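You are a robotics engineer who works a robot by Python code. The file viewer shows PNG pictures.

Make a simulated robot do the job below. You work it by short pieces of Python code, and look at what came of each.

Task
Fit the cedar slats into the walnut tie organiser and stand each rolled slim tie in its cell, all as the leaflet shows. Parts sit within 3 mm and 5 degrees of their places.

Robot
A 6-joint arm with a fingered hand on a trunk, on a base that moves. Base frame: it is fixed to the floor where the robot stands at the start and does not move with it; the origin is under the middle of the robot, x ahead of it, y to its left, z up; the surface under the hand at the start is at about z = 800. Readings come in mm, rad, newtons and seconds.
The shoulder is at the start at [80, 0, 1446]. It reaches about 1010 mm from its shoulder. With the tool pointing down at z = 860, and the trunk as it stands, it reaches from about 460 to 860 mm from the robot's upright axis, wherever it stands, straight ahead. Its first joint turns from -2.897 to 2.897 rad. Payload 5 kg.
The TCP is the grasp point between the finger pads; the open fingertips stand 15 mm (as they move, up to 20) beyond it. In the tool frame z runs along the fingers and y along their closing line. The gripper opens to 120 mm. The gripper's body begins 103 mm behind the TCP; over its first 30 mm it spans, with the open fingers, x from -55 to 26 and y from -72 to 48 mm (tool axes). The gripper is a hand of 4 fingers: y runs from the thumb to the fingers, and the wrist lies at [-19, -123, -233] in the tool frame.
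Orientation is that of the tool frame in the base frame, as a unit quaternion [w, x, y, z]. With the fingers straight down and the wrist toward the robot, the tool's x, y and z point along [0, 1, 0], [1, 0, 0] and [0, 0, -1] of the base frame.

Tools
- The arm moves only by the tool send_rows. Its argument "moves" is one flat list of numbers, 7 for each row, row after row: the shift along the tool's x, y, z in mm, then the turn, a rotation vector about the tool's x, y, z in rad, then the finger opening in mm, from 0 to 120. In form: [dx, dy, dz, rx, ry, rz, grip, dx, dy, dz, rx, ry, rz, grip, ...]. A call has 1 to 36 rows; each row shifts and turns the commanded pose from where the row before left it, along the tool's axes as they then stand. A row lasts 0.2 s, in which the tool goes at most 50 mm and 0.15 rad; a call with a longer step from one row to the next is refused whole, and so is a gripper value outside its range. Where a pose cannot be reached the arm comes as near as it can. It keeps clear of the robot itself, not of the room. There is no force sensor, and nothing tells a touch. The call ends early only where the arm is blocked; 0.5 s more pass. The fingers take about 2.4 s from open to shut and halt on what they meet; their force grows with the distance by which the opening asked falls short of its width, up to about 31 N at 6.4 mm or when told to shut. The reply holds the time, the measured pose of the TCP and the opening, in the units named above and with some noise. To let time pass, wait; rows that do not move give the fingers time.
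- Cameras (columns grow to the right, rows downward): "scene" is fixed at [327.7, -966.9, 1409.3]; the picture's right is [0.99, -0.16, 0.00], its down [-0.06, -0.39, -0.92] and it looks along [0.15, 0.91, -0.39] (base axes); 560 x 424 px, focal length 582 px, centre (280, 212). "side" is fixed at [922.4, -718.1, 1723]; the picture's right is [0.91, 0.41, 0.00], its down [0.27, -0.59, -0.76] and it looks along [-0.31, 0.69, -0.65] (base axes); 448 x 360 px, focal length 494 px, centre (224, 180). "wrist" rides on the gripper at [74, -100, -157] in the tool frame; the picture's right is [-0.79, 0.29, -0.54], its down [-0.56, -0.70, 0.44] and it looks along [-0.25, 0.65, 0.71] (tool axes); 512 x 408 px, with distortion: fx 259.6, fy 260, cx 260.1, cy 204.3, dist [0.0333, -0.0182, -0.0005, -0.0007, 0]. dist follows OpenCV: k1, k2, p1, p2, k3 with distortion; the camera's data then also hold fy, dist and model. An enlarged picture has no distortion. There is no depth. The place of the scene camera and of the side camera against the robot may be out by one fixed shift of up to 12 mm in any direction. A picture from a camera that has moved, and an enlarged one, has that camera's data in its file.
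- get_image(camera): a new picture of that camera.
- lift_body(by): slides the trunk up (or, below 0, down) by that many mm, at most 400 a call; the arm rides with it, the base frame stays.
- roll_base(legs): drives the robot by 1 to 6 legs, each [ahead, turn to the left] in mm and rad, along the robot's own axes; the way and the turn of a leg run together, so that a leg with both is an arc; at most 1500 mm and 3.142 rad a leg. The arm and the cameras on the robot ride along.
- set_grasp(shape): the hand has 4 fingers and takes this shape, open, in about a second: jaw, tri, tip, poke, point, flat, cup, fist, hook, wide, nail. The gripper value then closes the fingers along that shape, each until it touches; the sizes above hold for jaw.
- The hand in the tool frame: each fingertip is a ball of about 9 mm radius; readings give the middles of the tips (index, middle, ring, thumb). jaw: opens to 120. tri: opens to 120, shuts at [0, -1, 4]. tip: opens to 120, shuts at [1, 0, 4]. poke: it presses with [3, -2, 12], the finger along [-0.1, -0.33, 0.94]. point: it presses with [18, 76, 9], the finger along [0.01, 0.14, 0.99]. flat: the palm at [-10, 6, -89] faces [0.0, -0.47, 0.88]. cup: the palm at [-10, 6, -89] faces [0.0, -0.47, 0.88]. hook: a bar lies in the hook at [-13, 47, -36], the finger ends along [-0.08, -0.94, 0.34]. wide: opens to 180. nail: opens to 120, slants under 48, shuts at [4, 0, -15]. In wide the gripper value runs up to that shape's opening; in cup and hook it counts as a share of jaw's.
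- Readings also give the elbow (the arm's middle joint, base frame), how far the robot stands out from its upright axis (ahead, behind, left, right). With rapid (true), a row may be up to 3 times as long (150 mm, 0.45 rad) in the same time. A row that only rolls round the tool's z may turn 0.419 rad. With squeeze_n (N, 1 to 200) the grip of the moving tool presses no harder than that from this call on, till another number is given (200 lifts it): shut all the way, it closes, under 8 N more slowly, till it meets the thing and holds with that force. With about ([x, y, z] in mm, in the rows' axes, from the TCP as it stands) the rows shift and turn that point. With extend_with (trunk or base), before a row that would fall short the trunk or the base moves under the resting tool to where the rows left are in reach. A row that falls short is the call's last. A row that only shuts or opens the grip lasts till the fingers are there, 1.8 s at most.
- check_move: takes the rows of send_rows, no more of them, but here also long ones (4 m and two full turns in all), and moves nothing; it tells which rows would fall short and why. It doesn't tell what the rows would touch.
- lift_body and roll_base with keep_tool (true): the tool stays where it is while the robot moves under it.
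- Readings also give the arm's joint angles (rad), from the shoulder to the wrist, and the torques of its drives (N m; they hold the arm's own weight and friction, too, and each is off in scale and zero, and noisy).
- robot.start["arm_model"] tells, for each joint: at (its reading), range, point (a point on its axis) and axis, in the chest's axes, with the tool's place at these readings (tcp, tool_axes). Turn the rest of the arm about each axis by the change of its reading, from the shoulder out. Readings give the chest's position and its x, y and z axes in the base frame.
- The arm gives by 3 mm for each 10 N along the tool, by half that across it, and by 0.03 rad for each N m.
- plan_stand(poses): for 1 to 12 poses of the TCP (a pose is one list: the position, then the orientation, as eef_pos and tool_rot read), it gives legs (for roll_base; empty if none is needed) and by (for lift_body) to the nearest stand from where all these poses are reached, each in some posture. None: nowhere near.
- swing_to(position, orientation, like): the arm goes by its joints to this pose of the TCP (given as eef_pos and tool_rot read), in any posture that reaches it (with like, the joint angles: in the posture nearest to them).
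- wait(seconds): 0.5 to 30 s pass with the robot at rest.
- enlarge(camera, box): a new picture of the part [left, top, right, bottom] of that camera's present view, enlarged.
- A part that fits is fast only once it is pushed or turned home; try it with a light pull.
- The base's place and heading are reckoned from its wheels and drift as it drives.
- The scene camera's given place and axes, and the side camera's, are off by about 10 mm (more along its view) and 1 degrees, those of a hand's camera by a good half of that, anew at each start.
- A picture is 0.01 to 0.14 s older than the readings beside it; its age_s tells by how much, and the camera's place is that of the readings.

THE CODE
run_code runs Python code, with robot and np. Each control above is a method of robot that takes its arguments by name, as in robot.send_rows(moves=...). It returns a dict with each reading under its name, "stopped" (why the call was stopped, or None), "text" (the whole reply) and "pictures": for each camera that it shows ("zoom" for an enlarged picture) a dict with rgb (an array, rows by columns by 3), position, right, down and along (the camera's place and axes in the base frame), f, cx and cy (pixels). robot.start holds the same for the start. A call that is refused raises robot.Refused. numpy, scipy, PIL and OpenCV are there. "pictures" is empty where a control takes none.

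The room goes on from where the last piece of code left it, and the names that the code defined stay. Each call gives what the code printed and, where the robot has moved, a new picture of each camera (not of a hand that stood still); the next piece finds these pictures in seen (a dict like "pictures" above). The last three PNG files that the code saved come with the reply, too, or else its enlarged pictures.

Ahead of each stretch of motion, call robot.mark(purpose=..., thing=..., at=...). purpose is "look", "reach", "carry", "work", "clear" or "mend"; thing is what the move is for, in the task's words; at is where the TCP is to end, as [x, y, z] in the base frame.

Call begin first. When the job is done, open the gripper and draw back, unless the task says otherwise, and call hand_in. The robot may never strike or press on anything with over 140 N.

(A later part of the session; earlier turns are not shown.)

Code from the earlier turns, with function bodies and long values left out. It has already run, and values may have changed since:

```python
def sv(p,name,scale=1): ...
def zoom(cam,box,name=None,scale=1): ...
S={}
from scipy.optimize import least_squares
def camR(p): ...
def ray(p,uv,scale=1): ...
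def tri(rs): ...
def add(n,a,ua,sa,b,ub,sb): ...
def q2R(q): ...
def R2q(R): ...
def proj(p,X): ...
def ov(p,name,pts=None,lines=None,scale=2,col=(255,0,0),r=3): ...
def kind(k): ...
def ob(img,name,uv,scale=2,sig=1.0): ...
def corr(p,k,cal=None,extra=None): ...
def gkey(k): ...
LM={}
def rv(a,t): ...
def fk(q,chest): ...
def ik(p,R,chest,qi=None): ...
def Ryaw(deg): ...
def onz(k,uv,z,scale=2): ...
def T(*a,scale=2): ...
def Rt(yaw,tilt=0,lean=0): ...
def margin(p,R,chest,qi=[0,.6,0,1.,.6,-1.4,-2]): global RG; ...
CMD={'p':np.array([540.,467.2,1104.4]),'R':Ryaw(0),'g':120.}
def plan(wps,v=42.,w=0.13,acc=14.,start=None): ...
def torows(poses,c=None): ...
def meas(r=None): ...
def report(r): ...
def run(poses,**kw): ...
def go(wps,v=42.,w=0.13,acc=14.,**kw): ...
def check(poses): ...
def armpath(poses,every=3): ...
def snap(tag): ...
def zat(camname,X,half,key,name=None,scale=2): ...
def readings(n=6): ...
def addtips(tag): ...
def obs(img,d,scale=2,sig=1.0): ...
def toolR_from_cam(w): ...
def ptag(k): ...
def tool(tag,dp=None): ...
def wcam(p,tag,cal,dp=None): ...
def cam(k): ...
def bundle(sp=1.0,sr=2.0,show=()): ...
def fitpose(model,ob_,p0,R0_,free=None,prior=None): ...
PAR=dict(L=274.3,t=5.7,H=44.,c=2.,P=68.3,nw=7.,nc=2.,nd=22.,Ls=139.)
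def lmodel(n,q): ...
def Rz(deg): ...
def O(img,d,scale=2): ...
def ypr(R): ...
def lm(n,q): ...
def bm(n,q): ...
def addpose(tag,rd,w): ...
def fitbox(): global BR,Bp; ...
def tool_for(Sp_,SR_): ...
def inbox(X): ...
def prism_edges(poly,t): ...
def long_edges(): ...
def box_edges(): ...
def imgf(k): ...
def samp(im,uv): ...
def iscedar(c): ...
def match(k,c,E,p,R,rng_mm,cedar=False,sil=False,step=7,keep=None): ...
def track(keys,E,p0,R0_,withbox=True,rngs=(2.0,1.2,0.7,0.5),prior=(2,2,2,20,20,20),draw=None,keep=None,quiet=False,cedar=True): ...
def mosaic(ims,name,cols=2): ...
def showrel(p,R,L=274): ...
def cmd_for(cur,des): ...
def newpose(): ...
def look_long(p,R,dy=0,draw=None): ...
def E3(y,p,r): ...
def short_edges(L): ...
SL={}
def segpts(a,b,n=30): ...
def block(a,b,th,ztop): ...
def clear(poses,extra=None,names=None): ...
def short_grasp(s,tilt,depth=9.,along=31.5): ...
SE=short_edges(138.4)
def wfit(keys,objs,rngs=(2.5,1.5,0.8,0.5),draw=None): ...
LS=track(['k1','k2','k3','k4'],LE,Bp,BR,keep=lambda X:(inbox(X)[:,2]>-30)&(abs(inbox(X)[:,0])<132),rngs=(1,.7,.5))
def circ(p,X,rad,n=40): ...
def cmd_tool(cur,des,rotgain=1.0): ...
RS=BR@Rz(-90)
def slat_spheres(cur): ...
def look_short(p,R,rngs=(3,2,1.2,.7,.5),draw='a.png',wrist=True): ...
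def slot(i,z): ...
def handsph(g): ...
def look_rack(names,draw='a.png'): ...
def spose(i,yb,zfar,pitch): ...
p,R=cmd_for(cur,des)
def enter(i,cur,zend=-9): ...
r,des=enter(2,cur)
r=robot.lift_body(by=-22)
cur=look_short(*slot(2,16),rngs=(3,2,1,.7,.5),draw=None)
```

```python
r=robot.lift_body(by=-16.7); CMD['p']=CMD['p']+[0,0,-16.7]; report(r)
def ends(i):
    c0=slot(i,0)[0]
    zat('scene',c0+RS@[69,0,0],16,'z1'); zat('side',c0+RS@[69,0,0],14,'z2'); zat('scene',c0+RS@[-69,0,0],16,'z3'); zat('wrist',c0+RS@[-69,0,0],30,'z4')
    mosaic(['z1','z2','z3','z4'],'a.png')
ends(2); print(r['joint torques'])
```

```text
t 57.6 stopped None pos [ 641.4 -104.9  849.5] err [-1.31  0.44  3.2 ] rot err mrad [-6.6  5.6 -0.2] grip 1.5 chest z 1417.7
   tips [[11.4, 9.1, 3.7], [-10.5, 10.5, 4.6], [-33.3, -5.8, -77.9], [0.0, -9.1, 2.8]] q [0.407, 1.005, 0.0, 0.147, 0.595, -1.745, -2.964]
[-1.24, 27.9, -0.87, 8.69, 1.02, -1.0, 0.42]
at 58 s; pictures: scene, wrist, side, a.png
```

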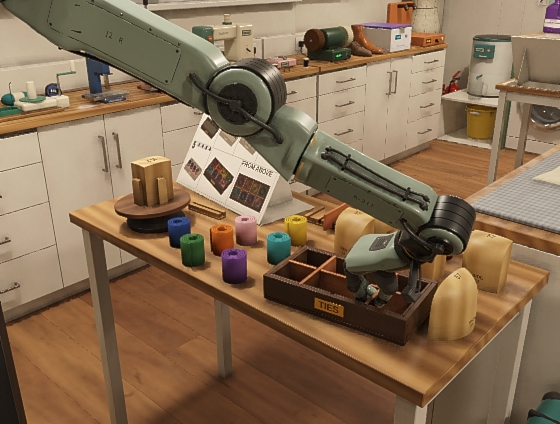

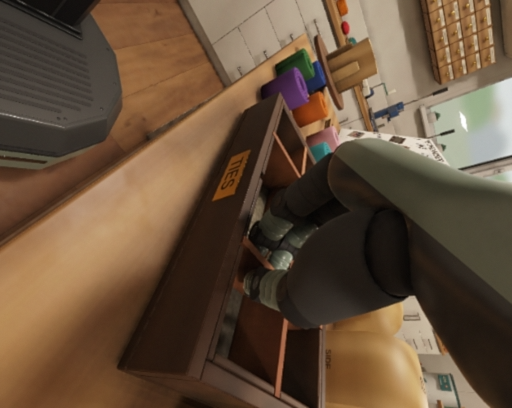

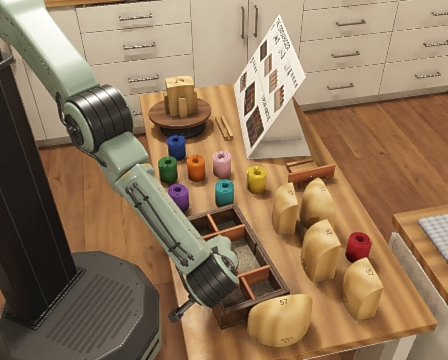

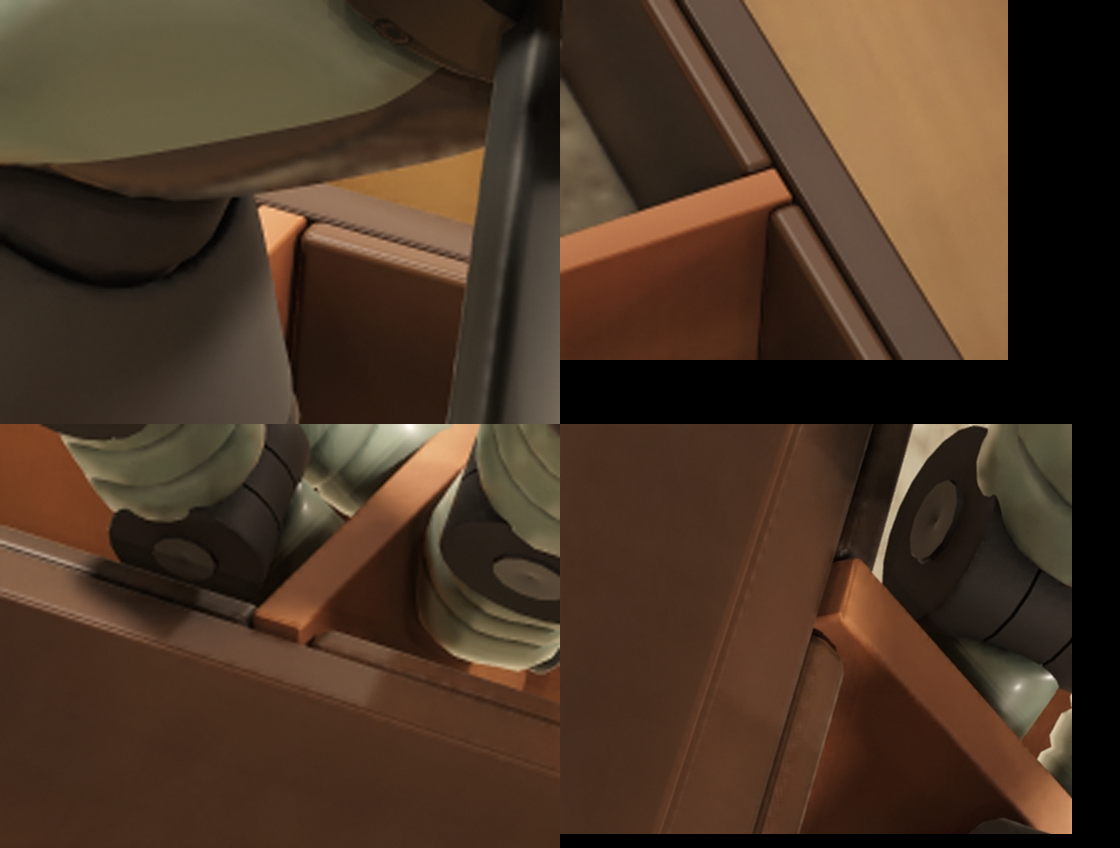

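```python
r=robot.lift_body(by=-2); CMD['p']=CMD['p']+[0,0,-2]; report(r)
p0=CMD['p'].copy()
robot.mark(purpose='clear',thing='short cedar slat',at=list(map(float,p0+[0,0,45])))
r=run([(p0,CMD['R'],12.)]); ends(2)
gp,gR=short_grasp('C',-25,depth=11); gR=Rz(-1.0)@gR; hov=gp-38*gR[:,2]
path=plan([dict(p=p0+[0,0,40],R=Rz(-2)@CMD['R'],v=20,r=15),dict(p=[600,-20,925],R=Rt(105,-25),r=50),dict(p=[585,170,955],R=Rt(112,-25),r=70),dict(p=gp-105*gR[:,2],R=gR,r=35),dict(p=hov,R=gR,v=25)],v=45)
clear(path+[(gp,gR,12)]); check(path)
```

```text
t 58.1 stopped None pos [ 642.9 -105.2  849.8] err [0.19 0.14 5.5 ] rot err mrad [-4.1  4.5 -0.1] grip 1.4 chest z 1415.2
   tips [[11.4, 9.1, 3.7], [-10.5, 10.5, 4.6], [-33.3, -5.8, -77.9], [0.0, -9.1, 2.8]] q [0.407, 1.002, 0.0, 0.157, 0.597, -1.751, -2.96]
t 59.6 stopped None pos [ 643.  -105.3  847.3] err [0.29 0.04 3.  ] rot err mrad [-4.3  7.1 -4.2] grip 11.4 chest z 1415.3
   tips [[10.8, 14.5, 5.1], [-10.6, 14.9, 4.0], [-32.6, -6.8, -68.2], [-0.9, -14.9, 3.4]] q [0.407, 0.997, 0.0, 0.166, 0.597, -1.754, -2.957]
clearance {'p1': (38, 18), 'p4': (24, 18), 'p5': (50, 0)}
18 rows: would fall short: row 3, 4, 5, 6, 7, 8, 9, 10, 11, 12, 17, 18 (row 3: joint 5 at its end (1 is at the shoulder); short by 4.0 mm and 0.0 rad; another posture of the arm reaches the last pose; with extend_with the robot looks for a place from which the rows are in reach)
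fingertips at the last pose, as now bent (base frame): [[645.0, 313.0, 868.0], [660.0, 326.0, 878.0], [667.0, 303.0, 953.0], [672.0, 297.0, 875.0]]
at 60 s; pictures: scene, wrist, side, a.png
```

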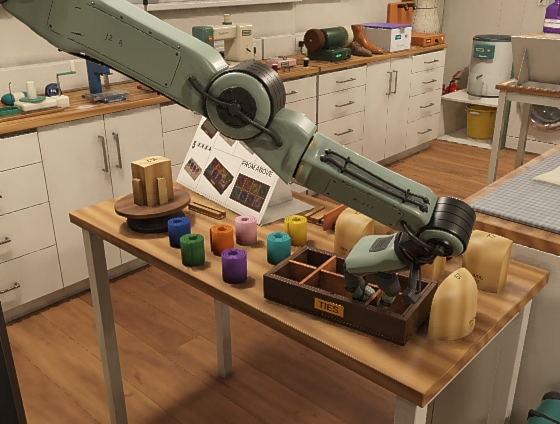

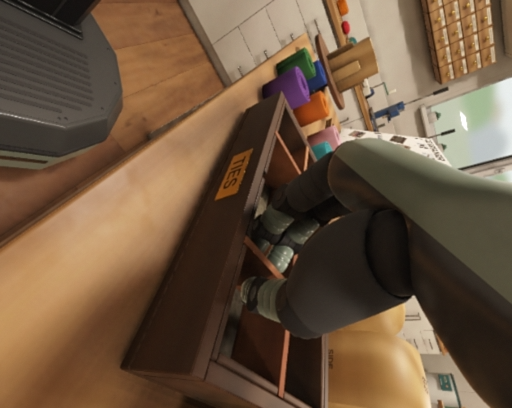

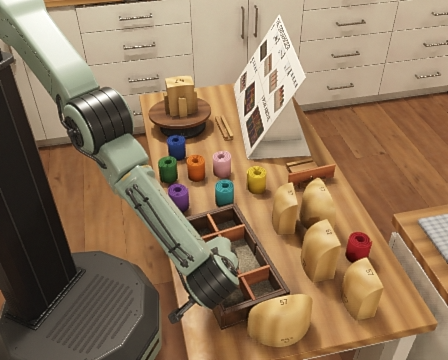

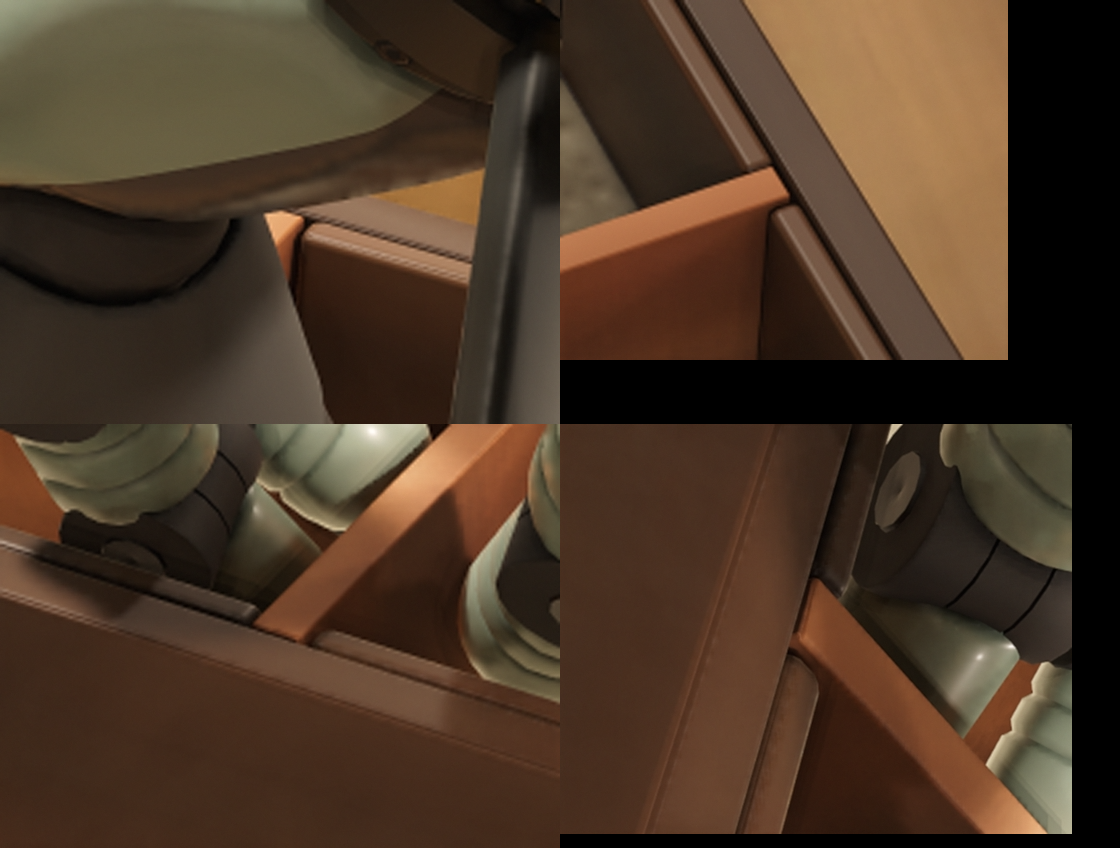

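```python
r=robot.lift_body(by=36); CMD['p']=CMD['p']+[0,0,36]; report(r)
p0=CMD['p'].copy()
gp,gR=short_grasp('C',-28,depth=11.5); gR=Rz(-1.0)@gR; hov=gp-40*gR[:,2]
robot.mark(purpose='reach',thing='short cedar slat',at=list(map(float,gp)))
path=plan([dict(p=p0+[-2,2,26],R=Rz(-8)@CMD['R'],v=20,r=15),dict(p=[600,-20,930],R=Rt(100,-25),r=50),dict(p=[585,170,955],R=Rt(112,-26),r=70),dict(p=gp-105*gR[:,2],R=gR,r=35),dict(p=hov,R=gR,v=25)],v=45)
clear(path+[(gp,gR,12)]); rr=robot.check_move(moves=torows(path+[(gp-20*gR[:,2],gR,12),(gp,gR,12)])); print(rr['text'][:300]); armpath(path+[(gp,gR,12)],3)
if 'every row' in rr['text']:
    r=run(path); tp,tR,ts=look_rack('C')
```

```text
t 61.0 stopped None pos [ 642.2 -105.4  883.3] err [-0.51 -0.06  3.  ] rot err mrad [-7.5  3.6 -3.3] grip 11.4 chest z 1450.0
   tips [[10.8, 14.5, 5.1], [-10.6, 14.9, 4.0], [-33.7, -9.1, -65.6], [-0.9, -14.9, 3.4]] q [0.407, 1.005, 0.0, 0.15, 0.595, -1.747, -2.962]
clearance {'p1': (35, 17), 'p4': (24, 17), 'p5': (58, 0)}
every row is in reach
fingertips at the last pose, as now bent (base frame): [[657.0, 323.0, 833.0], [672.0, 336.0, 844.0], [678.0, 310.0, 915.0], [684.0, 307.0, 840.0]]
0 [ 642. -105.  885.] 12 e 14.0 [ 0.41  1.07  0.03  0.6  -1.67 -3.  ] elb [ 424. -150. 1288.] wr [ 686. -264. 1101.]
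1 [ 641. -104.  896.] 12 e 985.5 [ 0.6   2.16  0.03  0.97 -1.46 -3.  ] elb [ 339. -180. 1710.] wr [ 584. -350. 1878.]
2 [636. -94. 909.] 12 e 1107.7 [ 0.63  2.16  0.03  1.16 -1.11 -3.  ] elb [ 335. -186. 1710.] wr [ 576. -362. 1878.]
3 [625. -72. 915.] 12 e 1197.3 [ 0.63  2.16  0.03  1.56 -0.97 -3.  ] elb [ 336. -185. 1710.] wr [ 578. -359. 1878.]
4 [615. -49. 921.] 12 e 1235.4 [ 0.62  2.16  0.03  1.93 -1.12 -3.  ] elb [ 338. -182. 1710.] wr [ 581. -353. 1878.]
5 [606. -26. 927.] 12 e 1237.3 [ 0.6   2.16  0.03  2.09 -1.38 -3.  ] elb [ 342. -177. 1710.] wr [ 589. -343. 1878.]
6 [598.  11. 934.] 12 e 1203.8 [ 0.56  2.16  0.03  2.09 -1.67 -3.  ] elb [ 348. -167. 1710.] wr [ 601. -323. 1878.]
7 [594.  55. 940.] 12 e 1139.2 [ 0.5   2.16  0.03  1.96 -1.91 -3.  ] elb [ 358. -150. 1710.] wr [ 620. -292. 1878.]
8 [591.  99. 946.] 12 e 1057.3 [ 0.42  2.16  0.03  1.73 -2.01 -3.  ] elb [ 368. -129. 1710.] wr [ 640. -250. 1878.]
9 [589. 143. 950.] 12 e 986.5 [ 0.33  2.16  0.03  1.47 -2.   -3.  ] elb [ 378. -103. 1710.] wr [ 660. -199. 1878.]
10 [596. 187. 950.] 12 e 929.4 [ 0.22  2.16  0.03  1.23 -1.9  -3.  ] elb [ 387.  -72. 1710.] wr [ 677. -139. 1878.]
11 [611. 228. 945.] 12 e 919.0 [ 0.12  2.16  0.03  1.06 -1.66 -3.  ] elb [ 393.  -39. 1710.] wr [ 689.  -75. 1878.]
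12 [627. 265. 938.] 12 e 980.4 [ 0.02  2.16  0.03  1.04 -1.32 -3.  ] elb [ 395.   -7. 1710.] wr [ 693.  -14. 1878.]
13 [639. 285. 924.] 12 e 1088.0 [-0.05  2.16  0.03  1.24 -1.02 -3.  ] elb [ 395.   14. 1710.] wr [ 692.   27. 1878.]
14 [648. 295. 904.] 12 e 1187.1 [-0.07  2.16  0.03  1.68 -0.95 -3.  ] elb [ 394.   23. 1710.] wr [ 691.   46. 1878.]
15 [656. 302. 885.] 12 e 1253.4 [-0.08  2.16  0.03  2.05 -1.21 -3.  ] elb [ 394.   25. 1710.] wr [ 691.   49. 1878.]
16 [659. 305. 877.] 12 e 1249.2 [-0.07  2.16  0.03  2.11 -1.63 -3.  ] elb [ 395.   22. 1710.] wr [ 692.   44. 1878.]
17 [673. 317. 842.] 12 e 1181.6 [-0.07  2.16  0.03  1.84 -2.01 -3.  ] elb [ 395.   22. 1710.] wr [ 692.   44. 1878.]
t 65.0 stopped None pos [658.4 306.7 877.6] err [-0.55  2.05  0.2 ] rot err mrad [-7.2  5.4 -2.9] grip 11.4 chest z 1451.4
   tips [[10.8, 14.5, 5.1], [-10.6, 14.9, 4.0], [-33.7, -9.1, -65.6], [-0.9, -14.9, 3.4]] q [-0.255, 0.63, 0.0, 0.908, 0.782, -1.482, -2.243]
k1 101/110 k2 101/116 | sd [0.05 0.14 0.09 2.05 1.48 0.77] dp 
C [696.68 338.22 850.39] [-0.03  0.01 -0.05] [42.02  0.09  0.26]
wfit 71 77 [0.56 0.38 0.7  0.42 1.56 1.89]
true-cmd [-0.44  2.64  0.95] [-5.61  8.33 -1.16]
tips in slat frame [[-56.0, 17.2, 18.5], [-37.5, 17.3, 29.3], [-47.0, -12.4, 25.3]]
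at 65 s; pictures: scene, wrist, side, a.png
```

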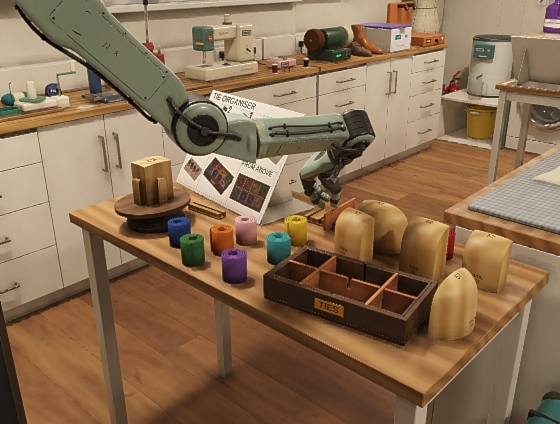

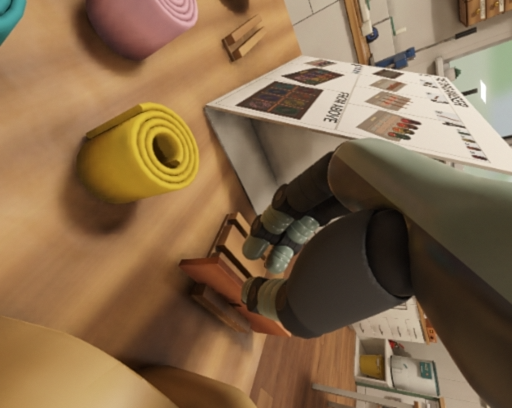

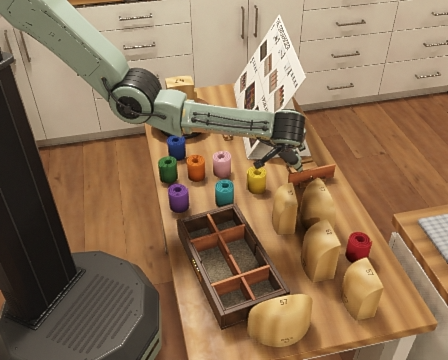

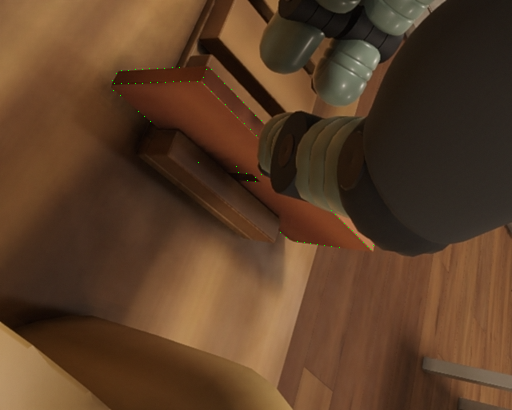

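```python
_ik=ik
def ik(p,R,chest,qi=None):
    if qi is not None and qi[3]<0.45: qi=np.array(qi,float); qi[1]-=0.2; qi[3]=0.55; qi[6]=np.clip(qi[6],-2.8,2.8)
    return _ik(p,R,chest,qi)
gp,gR=short_grasp('C',-28,depth=11.5); gR=Rz(-1.0)@gR; gp=gp+0.2*gR[:,1]
p,R=cmd_tool((tp,tR),(gp,gR),0.3)
r=go([dict(p=p-28*gR[:,2],R=R,r=5),dict(p=p,R=R)],v=12,acc=6)
tp,tR,ts=look_rack('C',draw=None); mosaic(['k1','k5'],'a.png')
ok=ts[1,2]<-3.5 and abs(ts[0,1]+ts[3,1])<5
if ok:
    r=run([(CMD['p'],CMD['R'],0.)],squeeze_n=22)
    robot.mark(purpose='carry',thing='short cedar slat',at=[591.,-57.,850.])
    pg=CMD['p'].copy(); pm=meas()[0]
    r=go([dict(p=pg+[0,0,18],v=9,r=8),dict(p=pg+[-14,-12,50],v=28)])
    t=newpose(); mv=meas()[0]-pm; c,Rs=SL['C']
    zat('scene',c+mv+[0,0,-15],40,'k1'); zat('side',c+mv+[0,0,-15],38,'k2')
    cur=track(['k1','k2'],SE,c+mv+[-0.5,0.5,0.5],Rz(42.5)@E3(0,0,-3),rngs=(4,2.5,1.5,.8,.5),prior=(3,3,3,40,40,40),draw='a.png'); print(cur[0],ypr(cur[1]))
    for z in(75,52,30,0):
        p,R=cmd_for(cur,slot(1,z))
        print(z,[ (dz,'X' if m[1]>1 else m[0][[3,5,6]].round(2).tolist()) for dz in(40,50,60,70) for m in [margin(p,R,np.array([0.7,-0.3,1445.5+dz]))]])
```

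```text
t 66.4 stopped None pos [672.3 314.2 841.1] err [-1.11 -0.29  0.02] rot err mrad [-7.8  6.2 -5.3] grip 11.4 chest z 1451.4
   tips [[10.8, 14.5, 5.1], [-10.6, 14.9, 4.0], [-33.7, -9.1, -65.6], [-0.9, -14.9, 3.4]] q [-0.264, 0.745, 0.0, 0.583, 0.808, -1.326, -2.391]
k1 74/87 k2 90/104 | sd [0.05 0.16 0.1  1.96 1.57 0.79] dp 
C [696.73 338.12 850.43] [ 0.05 -0.1   0.04] [42.    0.02  0.52]
wfit 57 57 [0.74 0.79 0.59 0.47 6.89 1.05]
true-cmd [-1.13  1.27  0.46] [-7.87 13.6  -2.33]
tips in slat frame [[-40.1, 14.4, -18.3], [-21.6, 14.4, -7.6], [-31.1, -15.2, -11.5]]
t 67.7 stopped None pos [672.8 314.1 841.2] err [-0.61 -0.39  0.12] rot err mrad [-7.8  6.2 -5.3] grip 2.9 chest z 1451.4
   tips [[10.0, 8.7, 4.4], [-11.7, 10.0, 3.4], [-32.4, -8.9, -71.8], [-0.9, -9.8, 3.2]] q [-0.262, 0.749, 0.0, 0.576, 0.808, -1.325, -2.393]
t 69.2 stopped None pos [659.3 301.9 891.3] err [-0.11 -0.59  0.22] rot err mrad [-8.9  3.7 -5.9] grip 2.5 chest z 1451.4
   tips [[10.0, 8.7, 4.4], [-11.7, 10.0, 3.4], [-33.2, -4.4, -78.5], [-0.9, -9.8, 3.2]] q [-0.25, 0.621, 0.0, 0.963, 0.778, -1.515, -2.215]
k1 123/136 k2 117/134 | sd [0.04 0.11 0.06 1.56 1.18 0.64] dp 
[683.88 326.49 900.93] [41.65  0.47 -2.59]
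75 [(40, [1.07, -2.06, -2.72]), (50, [1.04, -2.03, -2.74]), (60, [1.0, -2.01, -2.76]), (70, [0.96, -1.98, -2.79])]
52 [(40, [0.99, -2.0, -2.77]), (50, [0.95, -1.98, -2.8]), (60, [0.9, -1.95, -2.82]), (70, [0.86, -1.92, -2.84])]
30 [(40, [0.9, -1.94, -2.82]), (50, [0.85, -1.91, -2.85]), (60, [0.8, -1.88, -2.88]), (70, [0.74, -1.85, -2.9])]
0 [(40, [0.74, -1.85, -2.9]), (50, [0.67, -1.81, -2.93]), (60, [0.6, -1.77, -2.97]), (70, [0.5, -1.72, -3.01])]
at 69 s; pictures: scene, wrist, side, a.png
```

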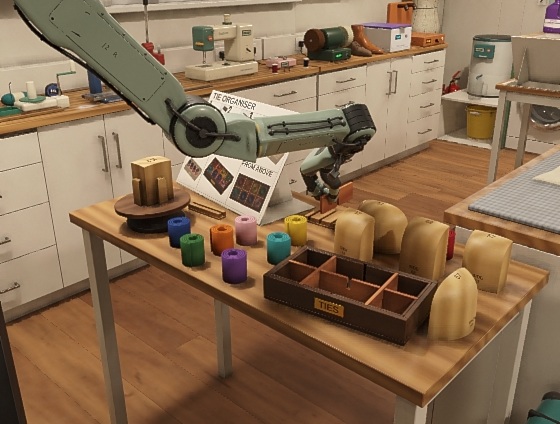

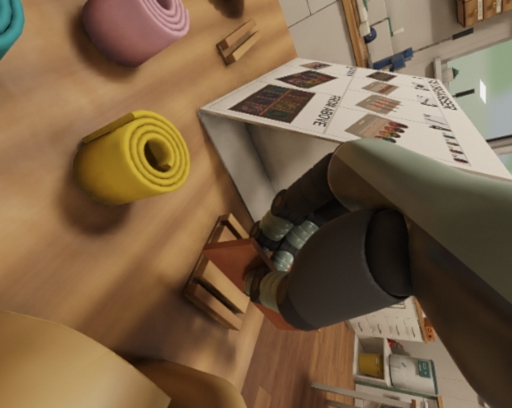

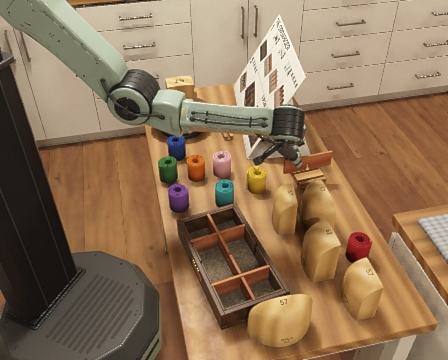

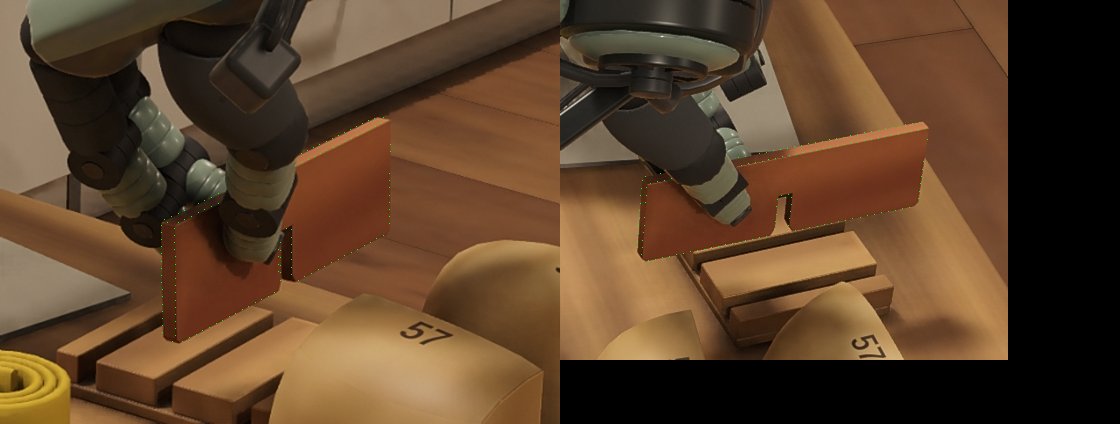

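```python
REF={'bl_scene':('scene',[258,240,351,310]),'br_scene':('scene',[352,262,445,350]),'bl_side':('side',[172,198,262,270]),'br_side':('side',[203,260,293,332])}
Bp0,BR0=Bp.copy(),BR.copy()
def boxshift():
    """shift of the box against the first pictures, from its outer edges"""
    q=PAR;a,b=q['a']-.25,q['b']-.25;up=np.array([0,0,1.]);E=[]
    for s in(1,-1):
        E.append((np.array([-a+2,s*b,-.25]),np.array([a-2,s*b,-.25]),up,np.array([0,s,0.]))); E.append((np.array([s*a,-b+2,-.25]),np.array([s*a,b-2,-.25]),up,np.array([s,0,0.])))
        for s2 in(1,-1): E.append((np.array([s*a,s2*b,-2]),np.array([s*a,s2*b,-48]),np.array([s,0,0.]),np.array([0,s2,0.])))
    rows=[];rhs=[]
    for k,(cn,bx) in REF.items():
        S['n_'+k]=zoom(cn,bx); c=cam(k)
        m0=match(k,c,E,Bp0,BR0,1.0,sil=True); m1=match('n_'+k,c,E,Bp,BR,1.6,sil=True)
        if not m0 or not m1: continue
        d0={tuple(np.round(x,2)):(u,n) for x,u,n in zip(*m0)}
        for x,u,n in zip(*m1):
            dd=[(np.linalg.norm(np.array(kk)-x),kk) for kk in d0]; dmin,kk=min(dd)
            if dmin>3: continue
            X=Bp0+BR0@x; f=lambda v:(proj(c,X+v)[0]-proj(c,X)[0])@n
            rows.append([f(BR0[:,0]),f(BR0[:,1]),f(np.cross([0,0,1e-3],X-Bp0))]); rhs.append((u-d0[kk][0])@n)
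    A=np.array(rows);y=np.array(rhs); s=least_squares(lambda x:A@x-y,np.zeros(3),loss='cauchy',f_scale=0.4)
    print('box shift (x,y mm, mrad)',s.x,(abs(s.fun)<0.6).sum(),len(y)); return s.x
sh=boxshift()
def setbox(sh):
    global Bp,BR,RS,LS
    dR=Rz(np.degrees(sh[2]/1000)); Bp=Bp0+BR0@[sh[0],sh[1],0]; BR=dR@BR0; RS=BR@Rz(-90); LS=(Bp+BR@[0.3,0.2,-0.1],BR)
setbox(sh)
sp=slat_spheres(cur); p,R=cmd_for(cur,spose(1,0.6,7,1.2))
r=robot.lift_body(by=50); CMD['p']=CMD['p']+[0,0,50]; report(r)
path=plan([dict(p=[580,205,965],R=Rt(122,-28),r=60),dict(p=[565,50,940],R=Rt(118,-28),r=60),dict(p=p+[-8,14,16],R=Rz(-6)@R,r=15),dict(p=p,R=R,v=14)],v=45)
clear(path,sp); rr=robot.check_move(moves=torows(path)); print(rr['text'][:200]); mosaic(['n_bl_side','n_br_side'],'a.png')
```

```text
box shift (x,y mm, mrad) [-0.04  0.09 -0.48] 211 232
t 70.4 stopped None pos [659.3 302.3 941.1] err [-0.11 -0.19  0.02] rot err mrad [-7.1  8.5 -2.9] grip 2.5 chest z 1499.1
   tips [[10.0, 8.7, 4.4], [-11.7, 10.0, 3.4], [-33.2, -4.4, -78.5], [-0.9, -9.8, 3.2]] q [-0.25, 0.621, 0.0, 0.963, 0.778, -1.517, -2.213]
clearance {'p1': (19, 5), 'p4': (53, 3)}
every row is in reach
fingertips at the last pose, as now bent (base frame): [[578.0, -59.0, 893.0], [592.0, -44.0, 905.0], [592.0, -70.0, 986.0], [598.0, -66.0, 899.0]]
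at 70 s; pictures: scene, wrist, side, a.png
```

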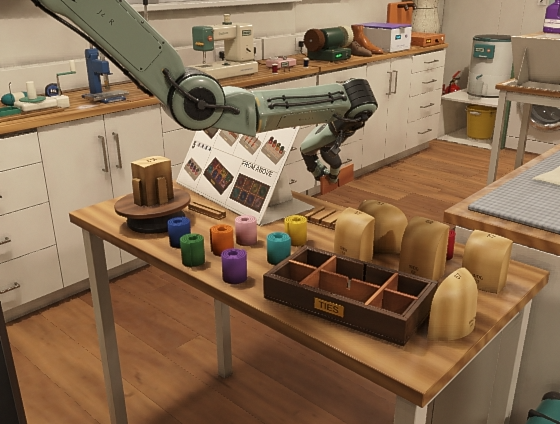

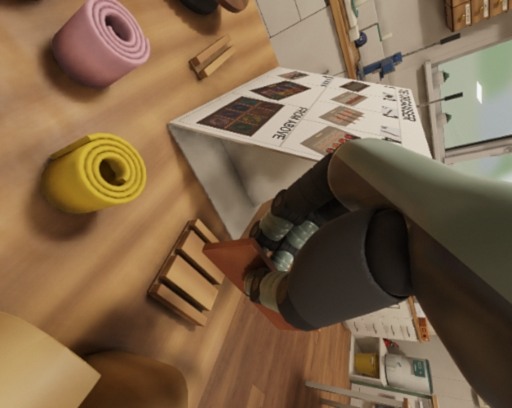

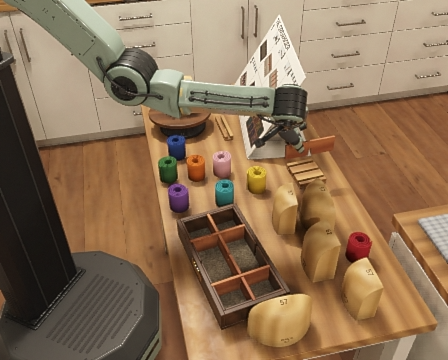

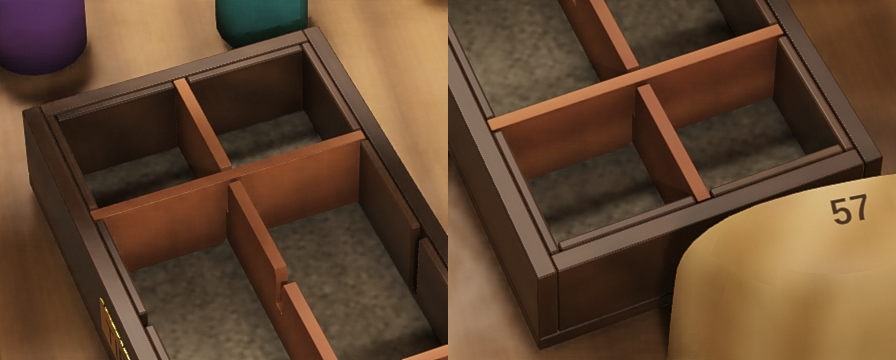

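```python
TIES=['green','yellow','orange','red','pink','purple','blue','teal']
for n in TIES:
    zat('scene',LM[n]+[0,0,-30],47,n+'_sc'); zat('side',LM[n]+[0,0,-30],38,n+'_sd')
r=run(path)
cur=look_short(*spose(1,0.6,7,1.2),draw=None); mosaic(['k1','k2'],'a.png')
```

```text
t 73.4 stopped None pos [590.1 -61.3 902.2] err [-1.01 -1.92  3.02] rot err mrad [-4.9  1.2 -5.4] grip 2.5 chest z 1500.1
   tips [[10.0, 8.7, 4.4], [-11.7, 10.0, 3.4], [-33.2, -4.4, -78.5], [-0.2, -8.4, 2.9]] q [0.38, 0.55, 0.0, 0.963, 0.684, -1.983, -2.77]
rel [ 0.77  1.15 56.05] [-0.42  0.84 -0.07] bottom far/near [  0.21 -67.39  11.04] [ 1.22 70.99 13.08]
wfit 256 300 [-0.19 -0.07  1.91  4.9   5.25  3.53]
k1 90/103 k2 126/137 k3 81/85 k3(box) 92/107 | sd [0.04 0.13 0.11 1.28 1.17 0.98] dp [-0.1  0.3  1.6  6.9  6.1  2.5]
rel [ 0.8   1.17 56.03] [-0.4   0.83 -0.1 ] bottom far/near [  0.23 -67.38  11.03] [ 1.21 71.   13.04]
at 73 s; pictures: scene, wrist, side, a.png
```

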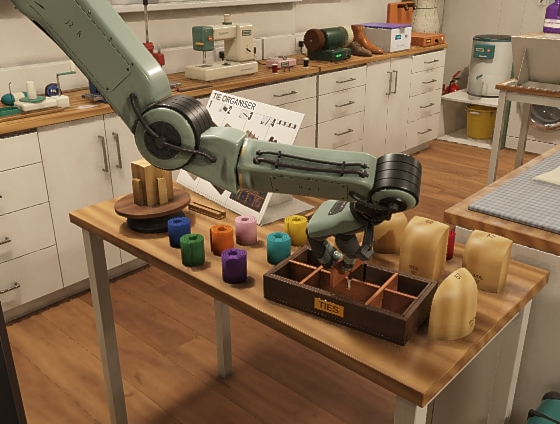

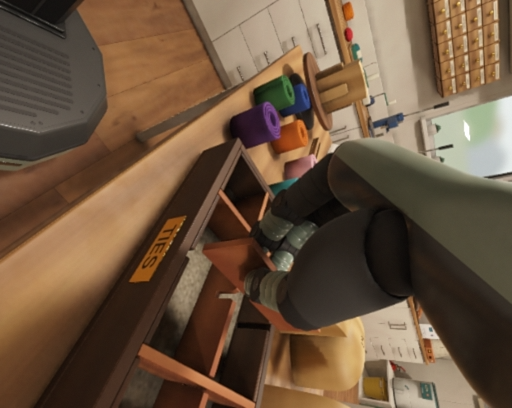

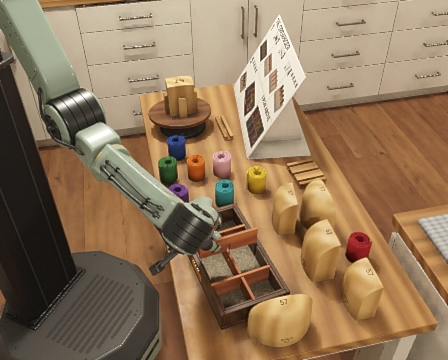

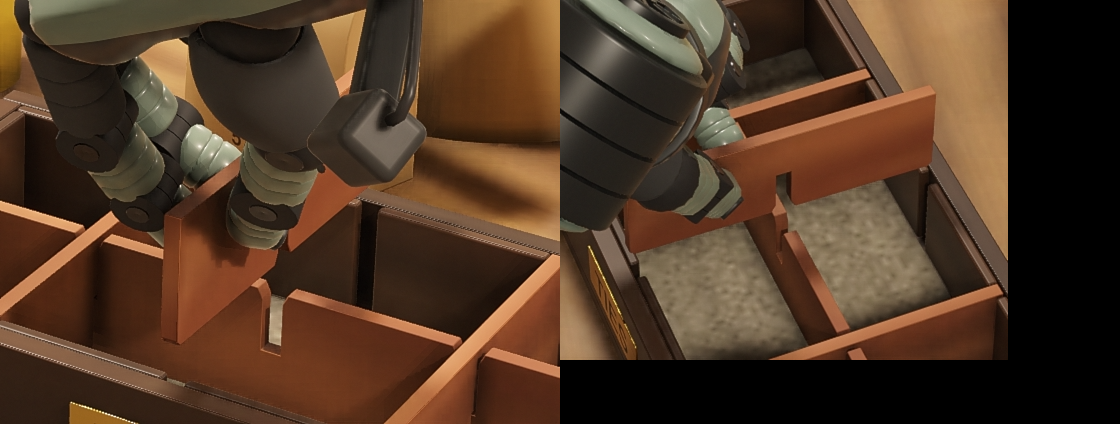

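```python
des=spose(1,0.9,5.0,1.2); p,R=cmd_for(cur,des)
r=go([dict(p=p,R=R)],v=5,acc=4)
cur=look_short(*spose(1,0.5,3.5,1.2),rngs=(2.5,1.5,1,.7,.5),draw=None); mosaic(['k1','k2'],'a.png')
```

```text
t 74.2 stopped None pos [592.  -58.7 897.9] err [-0.51  0.45  4.11] rot err mrad [-11.6   5.8  -6.3] grip 2.4 chest z 1500.1
   tips [[10.0, 8.7, 4.4], [-11.7, 10.0, 3.4], [-33.2, -4.4, -78.5], [-0.2, -8.4, 2.9]] q [0.374, 0.567, 0.0, 0.915, 0.668, -1.963, -2.784]
rel [-0.52 -1.15 49.39] [-0.07  1.63 -0.03] bottom far/near [ -0.62 -69.07   3.45] [-0.46 69.27  7.38]
wfit 253 284 [ 0.61 -1.75  0.9   4.44  8.69  4.92]
k1 88/103 k2 122/134 k3 85/88 k3(box) 92/105 | sd [0.04 0.16 0.13 1.32 1.15 1.03] dp [ 0.6 -1.1  0.3  5.6  6.2  2. ]
rel [-0.56 -1.06 49.43] [-0.09  1.57 -0.04] bottom far/near [ -0.7  -69.03   3.55] [-0.47 69.32  7.34]
at 74 s; pictures: scene, wrist, side, a.png
```

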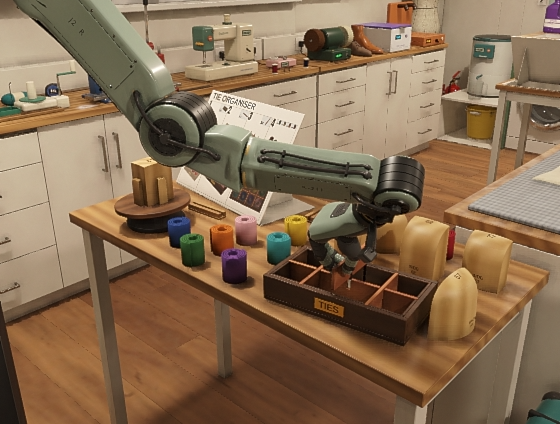

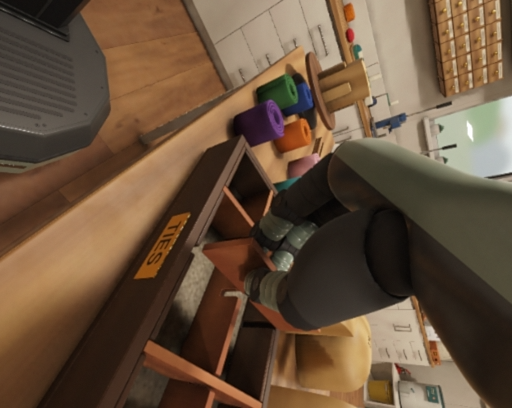

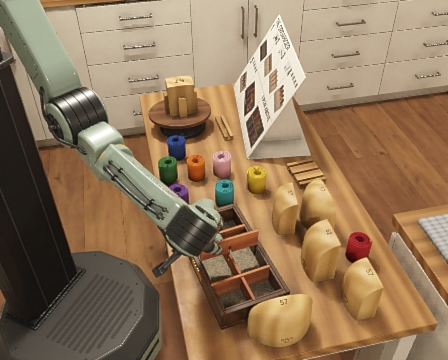

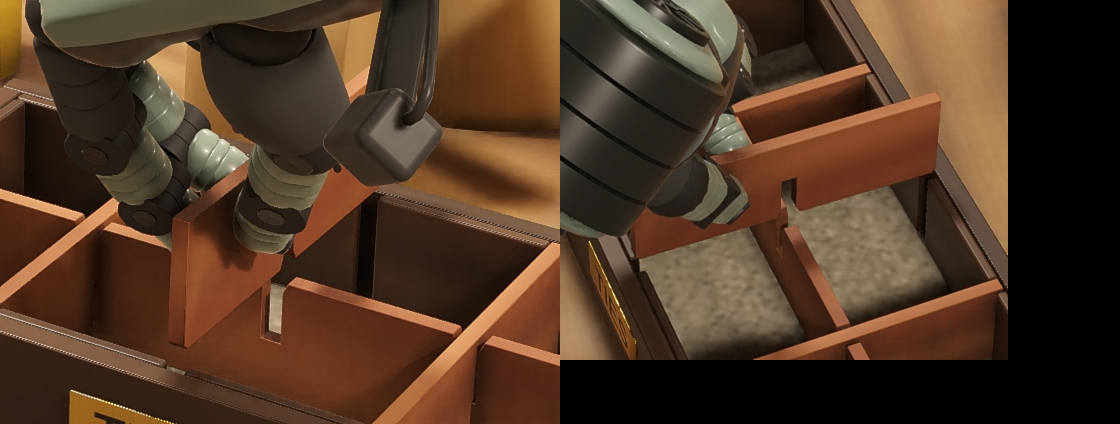

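```python
des=spose(1,0.55,1.2,1.4); p,R=cmd_for(cur,des)
r=go([dict(p=p,R=R)],v=4,acc=4)
cur=look_short(*des,rngs=(1.5,1,.7,.5),draw=None); mosaic(['k1','k2'],'a.png')
bx=[inbox(cur[0]+cur[1]@[s*69.2,0,-44])[0] for s in(1,-1)]
if max(abs(b[0]-0.15) for b in bx)<0.65:
    ps=[spose(1,0.55,-1,1.4),spose(1,0.55,-3.2,1.4),spose(1,0.0,-4.5,1.1),spose(1,0.0,-6.5,0.6),spose(1,0.1,-9,0.15)]
    r=run([(*cmd_for(cur,d),0.) for d in ps])
    cur=look_short(*ps[-1],rngs=(2.5,1.5,1,.7,.5),draw=None); mosaic(['k1','k2'],'a.png')
```

```text
t 74.8 stopped None pos [591.8 -60.1 894. ] err [ 0.11 -1.05  2.86] rot err mrad [-2.1  5.   0.8] grip 2.1 chest z 1499.7
   tips [[10.0, 8.7, 4.4], [-11.0, 9.7, 4.1], [-33.2, -4.4, -78.5], [-0.2, -8.4, 2.9]] q [0.375, 0.572, 0.0, 0.897, 0.67, -1.962, -2.801]
rel [ 0.97 -0.85 47.09] [0.44 1.7  0.06] bottom far/near [  1.53 -68.71   1.06] [ 0.47 69.63  5.17]
wfit 259 292 [-0.39 -1.29  1.8   5.64 11.84  5.18]
k1 98/103 k2 124/133 k3 80/85 k3(box) 92/111 | sd [0.04 0.14 0.11 1.25 1.03 0.92] dp [-0.3 -1.2  1.8  7.6 12.8  3.9]
rel [ 0.97 -0.82 47.09] [0.44 1.69 0.06] bottom far/near [  1.53 -68.68   1.07] [ 0.47 69.65  5.16]
at 75 s; pictures: scene, wrist, side, a.png
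```

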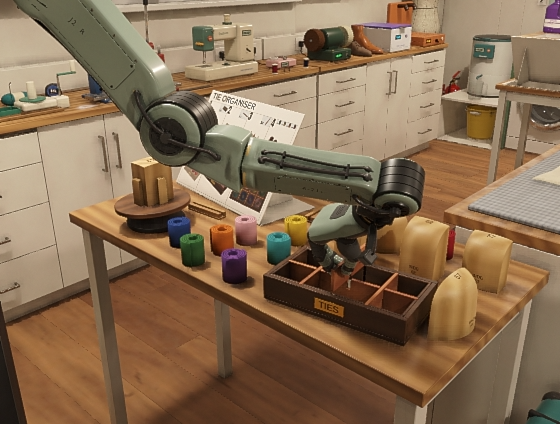

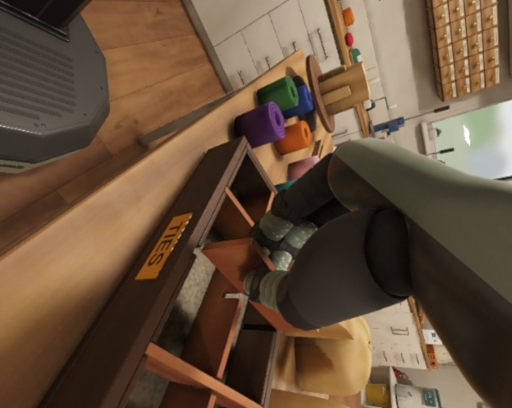

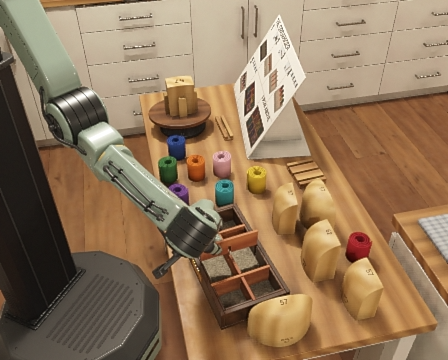

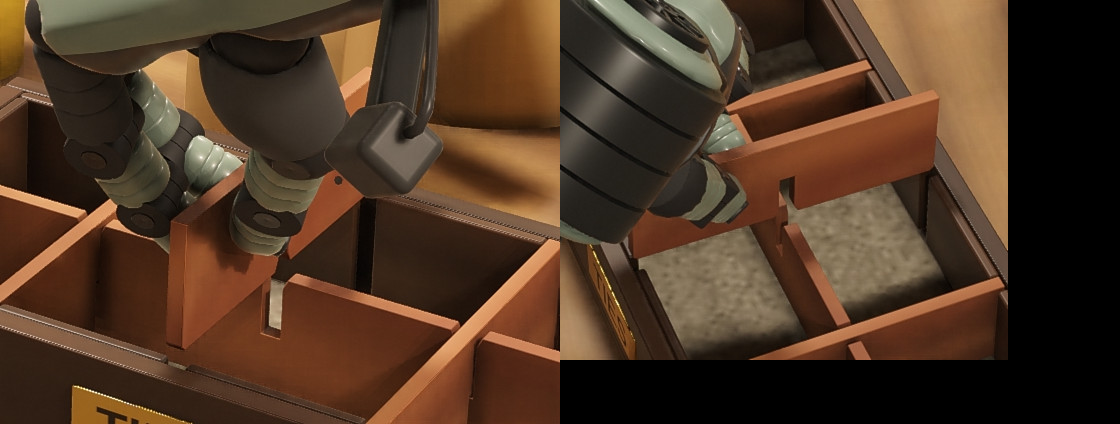

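```python
def spose2(i,dx,yb,zfar,pitch,yaw):
    R=RS@E3(yaw,pitch,0); zb=zfar+69.2*np.sin(np.radians(pitch))
    return Bp+BR@[(68,0,-68)[i]+dx,yb,zb]+R@[0,0,44],R
ps=[spose2(1,0.35,0.6,0.8,1.65,0.2),spose2(1,0.2,0.6,-0.3,1.6,0.15),spose2(1,0.1,0.6,-1.8,1.6,0.15),spose2(1,0.1,0.6,-3.3,1.6,0.15)]
r=run([(*cmd_for(cur,d),0.) for d in ps])
cur=look_short(*ps[-1],rngs=(2,1.5,1,.7,.5),draw=None); mosaic(['k1','k2'],'a.png')
```

```text
t 75.9 stopped None pos [590.8 -59.2 888.9] err [-1.28  0.46  2.29] rot err mrad [-4.8  6.6 -2.9] grip 2.1 chest z 1499.7
   tips [[10.0, 8.7, 4.4], [-11.0, 9.7, 4.1], [-33.2, -4.4, -78.5], [-0.2, -8.4, 2.9]] q [0.377, 0.572, 0.0, 0.883, 0.668, -1.946, -2.805]
rel [ 0.5  -0.52 42.41] [-0.05  1.76  0.04] bottom far/near [  0.46 -68.34  -3.69] [ 0.59 69.99  0.55]
wfit 239 272 [ 0.31 -0.55  2.14  5.26  8.14  4.37]
k1 82/94 k2 116/129 k3 84/86 k3(box) 89/106 | sd [0.05 0.18 0.15 1.41 1.21 1.13] dp [0.3 0.2 1.5 5.5 5.1 1.7]
rel [ 0.52 -0.44 42.38] [-0.08  1.69  0.02] bottom far/near [  0.44 -68.31  -3.64] [ 0.63 70.03  0.44]
at 76 s; pictures: scene, wrist, side, a.png
```

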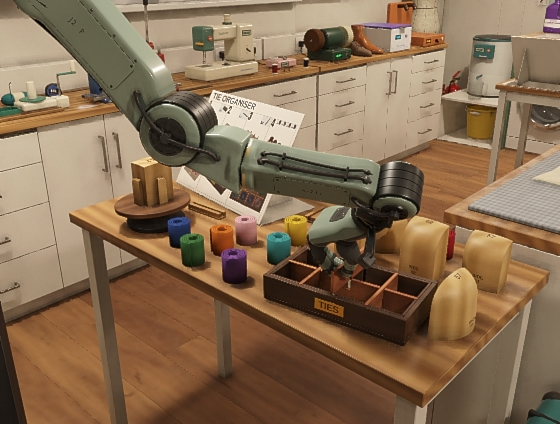

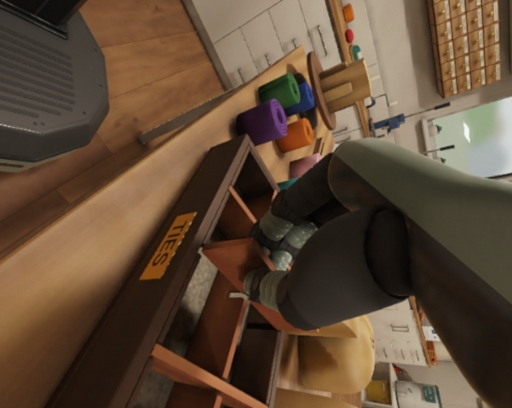

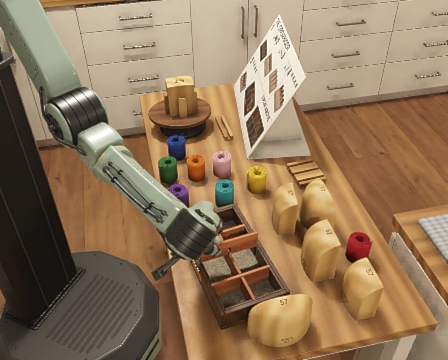

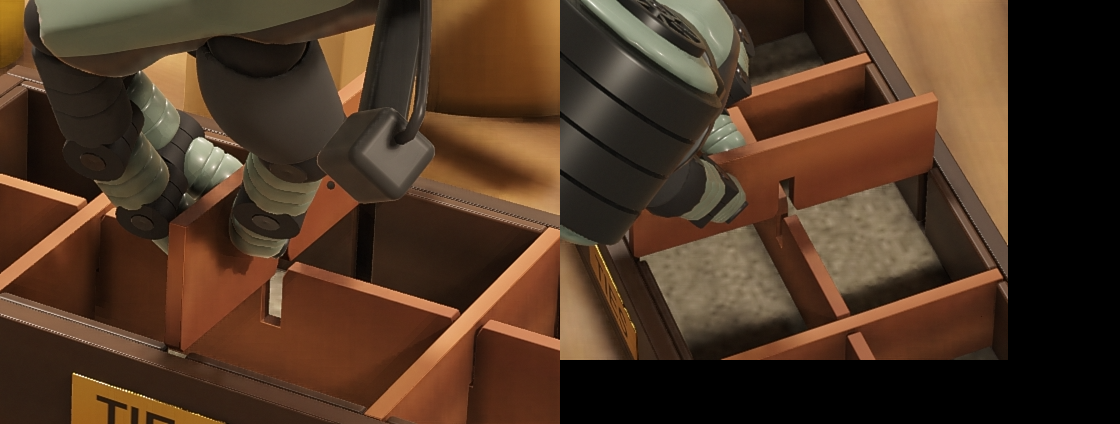

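```python
ps=[spose2(1,0.3,0.0,-4.2,1.5,0),spose2(1,0.25,-0.2,-5.3,1.1,0),spose2(1,0.25,-0.1,-7,0.6,0),spose2(1,0.25,0.1,-10,0.15,0)]
r=run([(*cmd_for(cur,d),0.) for d in ps])
cur=look_short(*ps[-1],rngs=(2.5,1.5,1,.7,.5),draw=None); mosaic(['k1','k2'],'a.png')
bx=[inbox(cur[0]+cur[1]@[s*69.2,0,-44])[0] for s in(1,-1)]
if max(b[2] for b in bx)<-6:
    des=slot(1,16); p,R=cmd_for(cur,des); r=go([dict(p=p,R=R)],v=6,acc=4)
    cur=look_short(*des,rngs=(2.5,1.5,1,.7,.5),draw=None); mosaic(['k1','k2'],'a.png')
```

```text
t 77.1 stopped None pos [592.2 -61.1 880.5] err [-0.06 -1.16  3.  ] rot err mrad [-5.9  8.8 -5. ] grip 1.5 chest z 1499.7
   tips [[12.0, 8.4, 5.7], [-10.7, 9.7, 4.1], [-33.2, -4.4, -78.5], [-0.2, -8.4, 2.9]] q [0.386, 0.576, 0.0, 0.841, 0.675, -1.916, -2.847]
rel [-0.27  0.16 33.57] [-0.07  0.16  0.34] bottom far/near [ -0.1  -68.92 -10.62] [  0.07  69.48 -10.24]
wfit 225 241 [-0.42 -1.36  1.61  1.92 12.82 10.42]
k1 68/74 k2 117/126 k3 67/69 k3(box) 92/105 | sd [0.05 0.16 0.15 1.49 1.3  1.19] dp [-0.4 -1.9  2.   1.6 14.  11.1]
rel [-0.31  0.21 33.6 ] [-0.09  0.13  0.34] bottom far/near [ -0.16 -68.89 -10.56] [  0.06  69.51 -10.24]
t 78.1 stopped None pos [590.3 -60.1 863.3] err [-1.65 -0.39  3.46] rot err mrad [-6.2  6.   0.4] grip 1.6 chest z 1499.7
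   tips [[12.0, 8.4, 5.7], [-10.7, 9.7, 4.1], [-33.2, -4.4, -78.5], [-0.2, -9.6, 2.5]] q [0.386, 0.593, 0.0, 0.761, 0.66, -1.862, -2.901]
rel [ 1.43 -0.08 15.28] [ 0.58  0.41 -0.56] bottom far/near [  1.7  -68.97 -29.21] [  0.29  69.42 -28.22]
wfit 151 189 [ 0.26 -1.17  1.28  3.15  9.31  5.77]
k1 48/54 k2 104/110 k3 36/43 k3(box) 78/108 | sd [0.06 0.24 0.21 1.86 1.57 1.55] dp [ 0.3 -2.7  2.2  1.5 13.8  7.6]
rel [ 1.46 -0.04 15.25] [ 0.59  0.41 -0.6 ] bottom far/near [  1.71 -68.92 -29.25] [  0.28  69.47 -28.25]
at 78 s; pictures: scene, wrist, side, a.png
```

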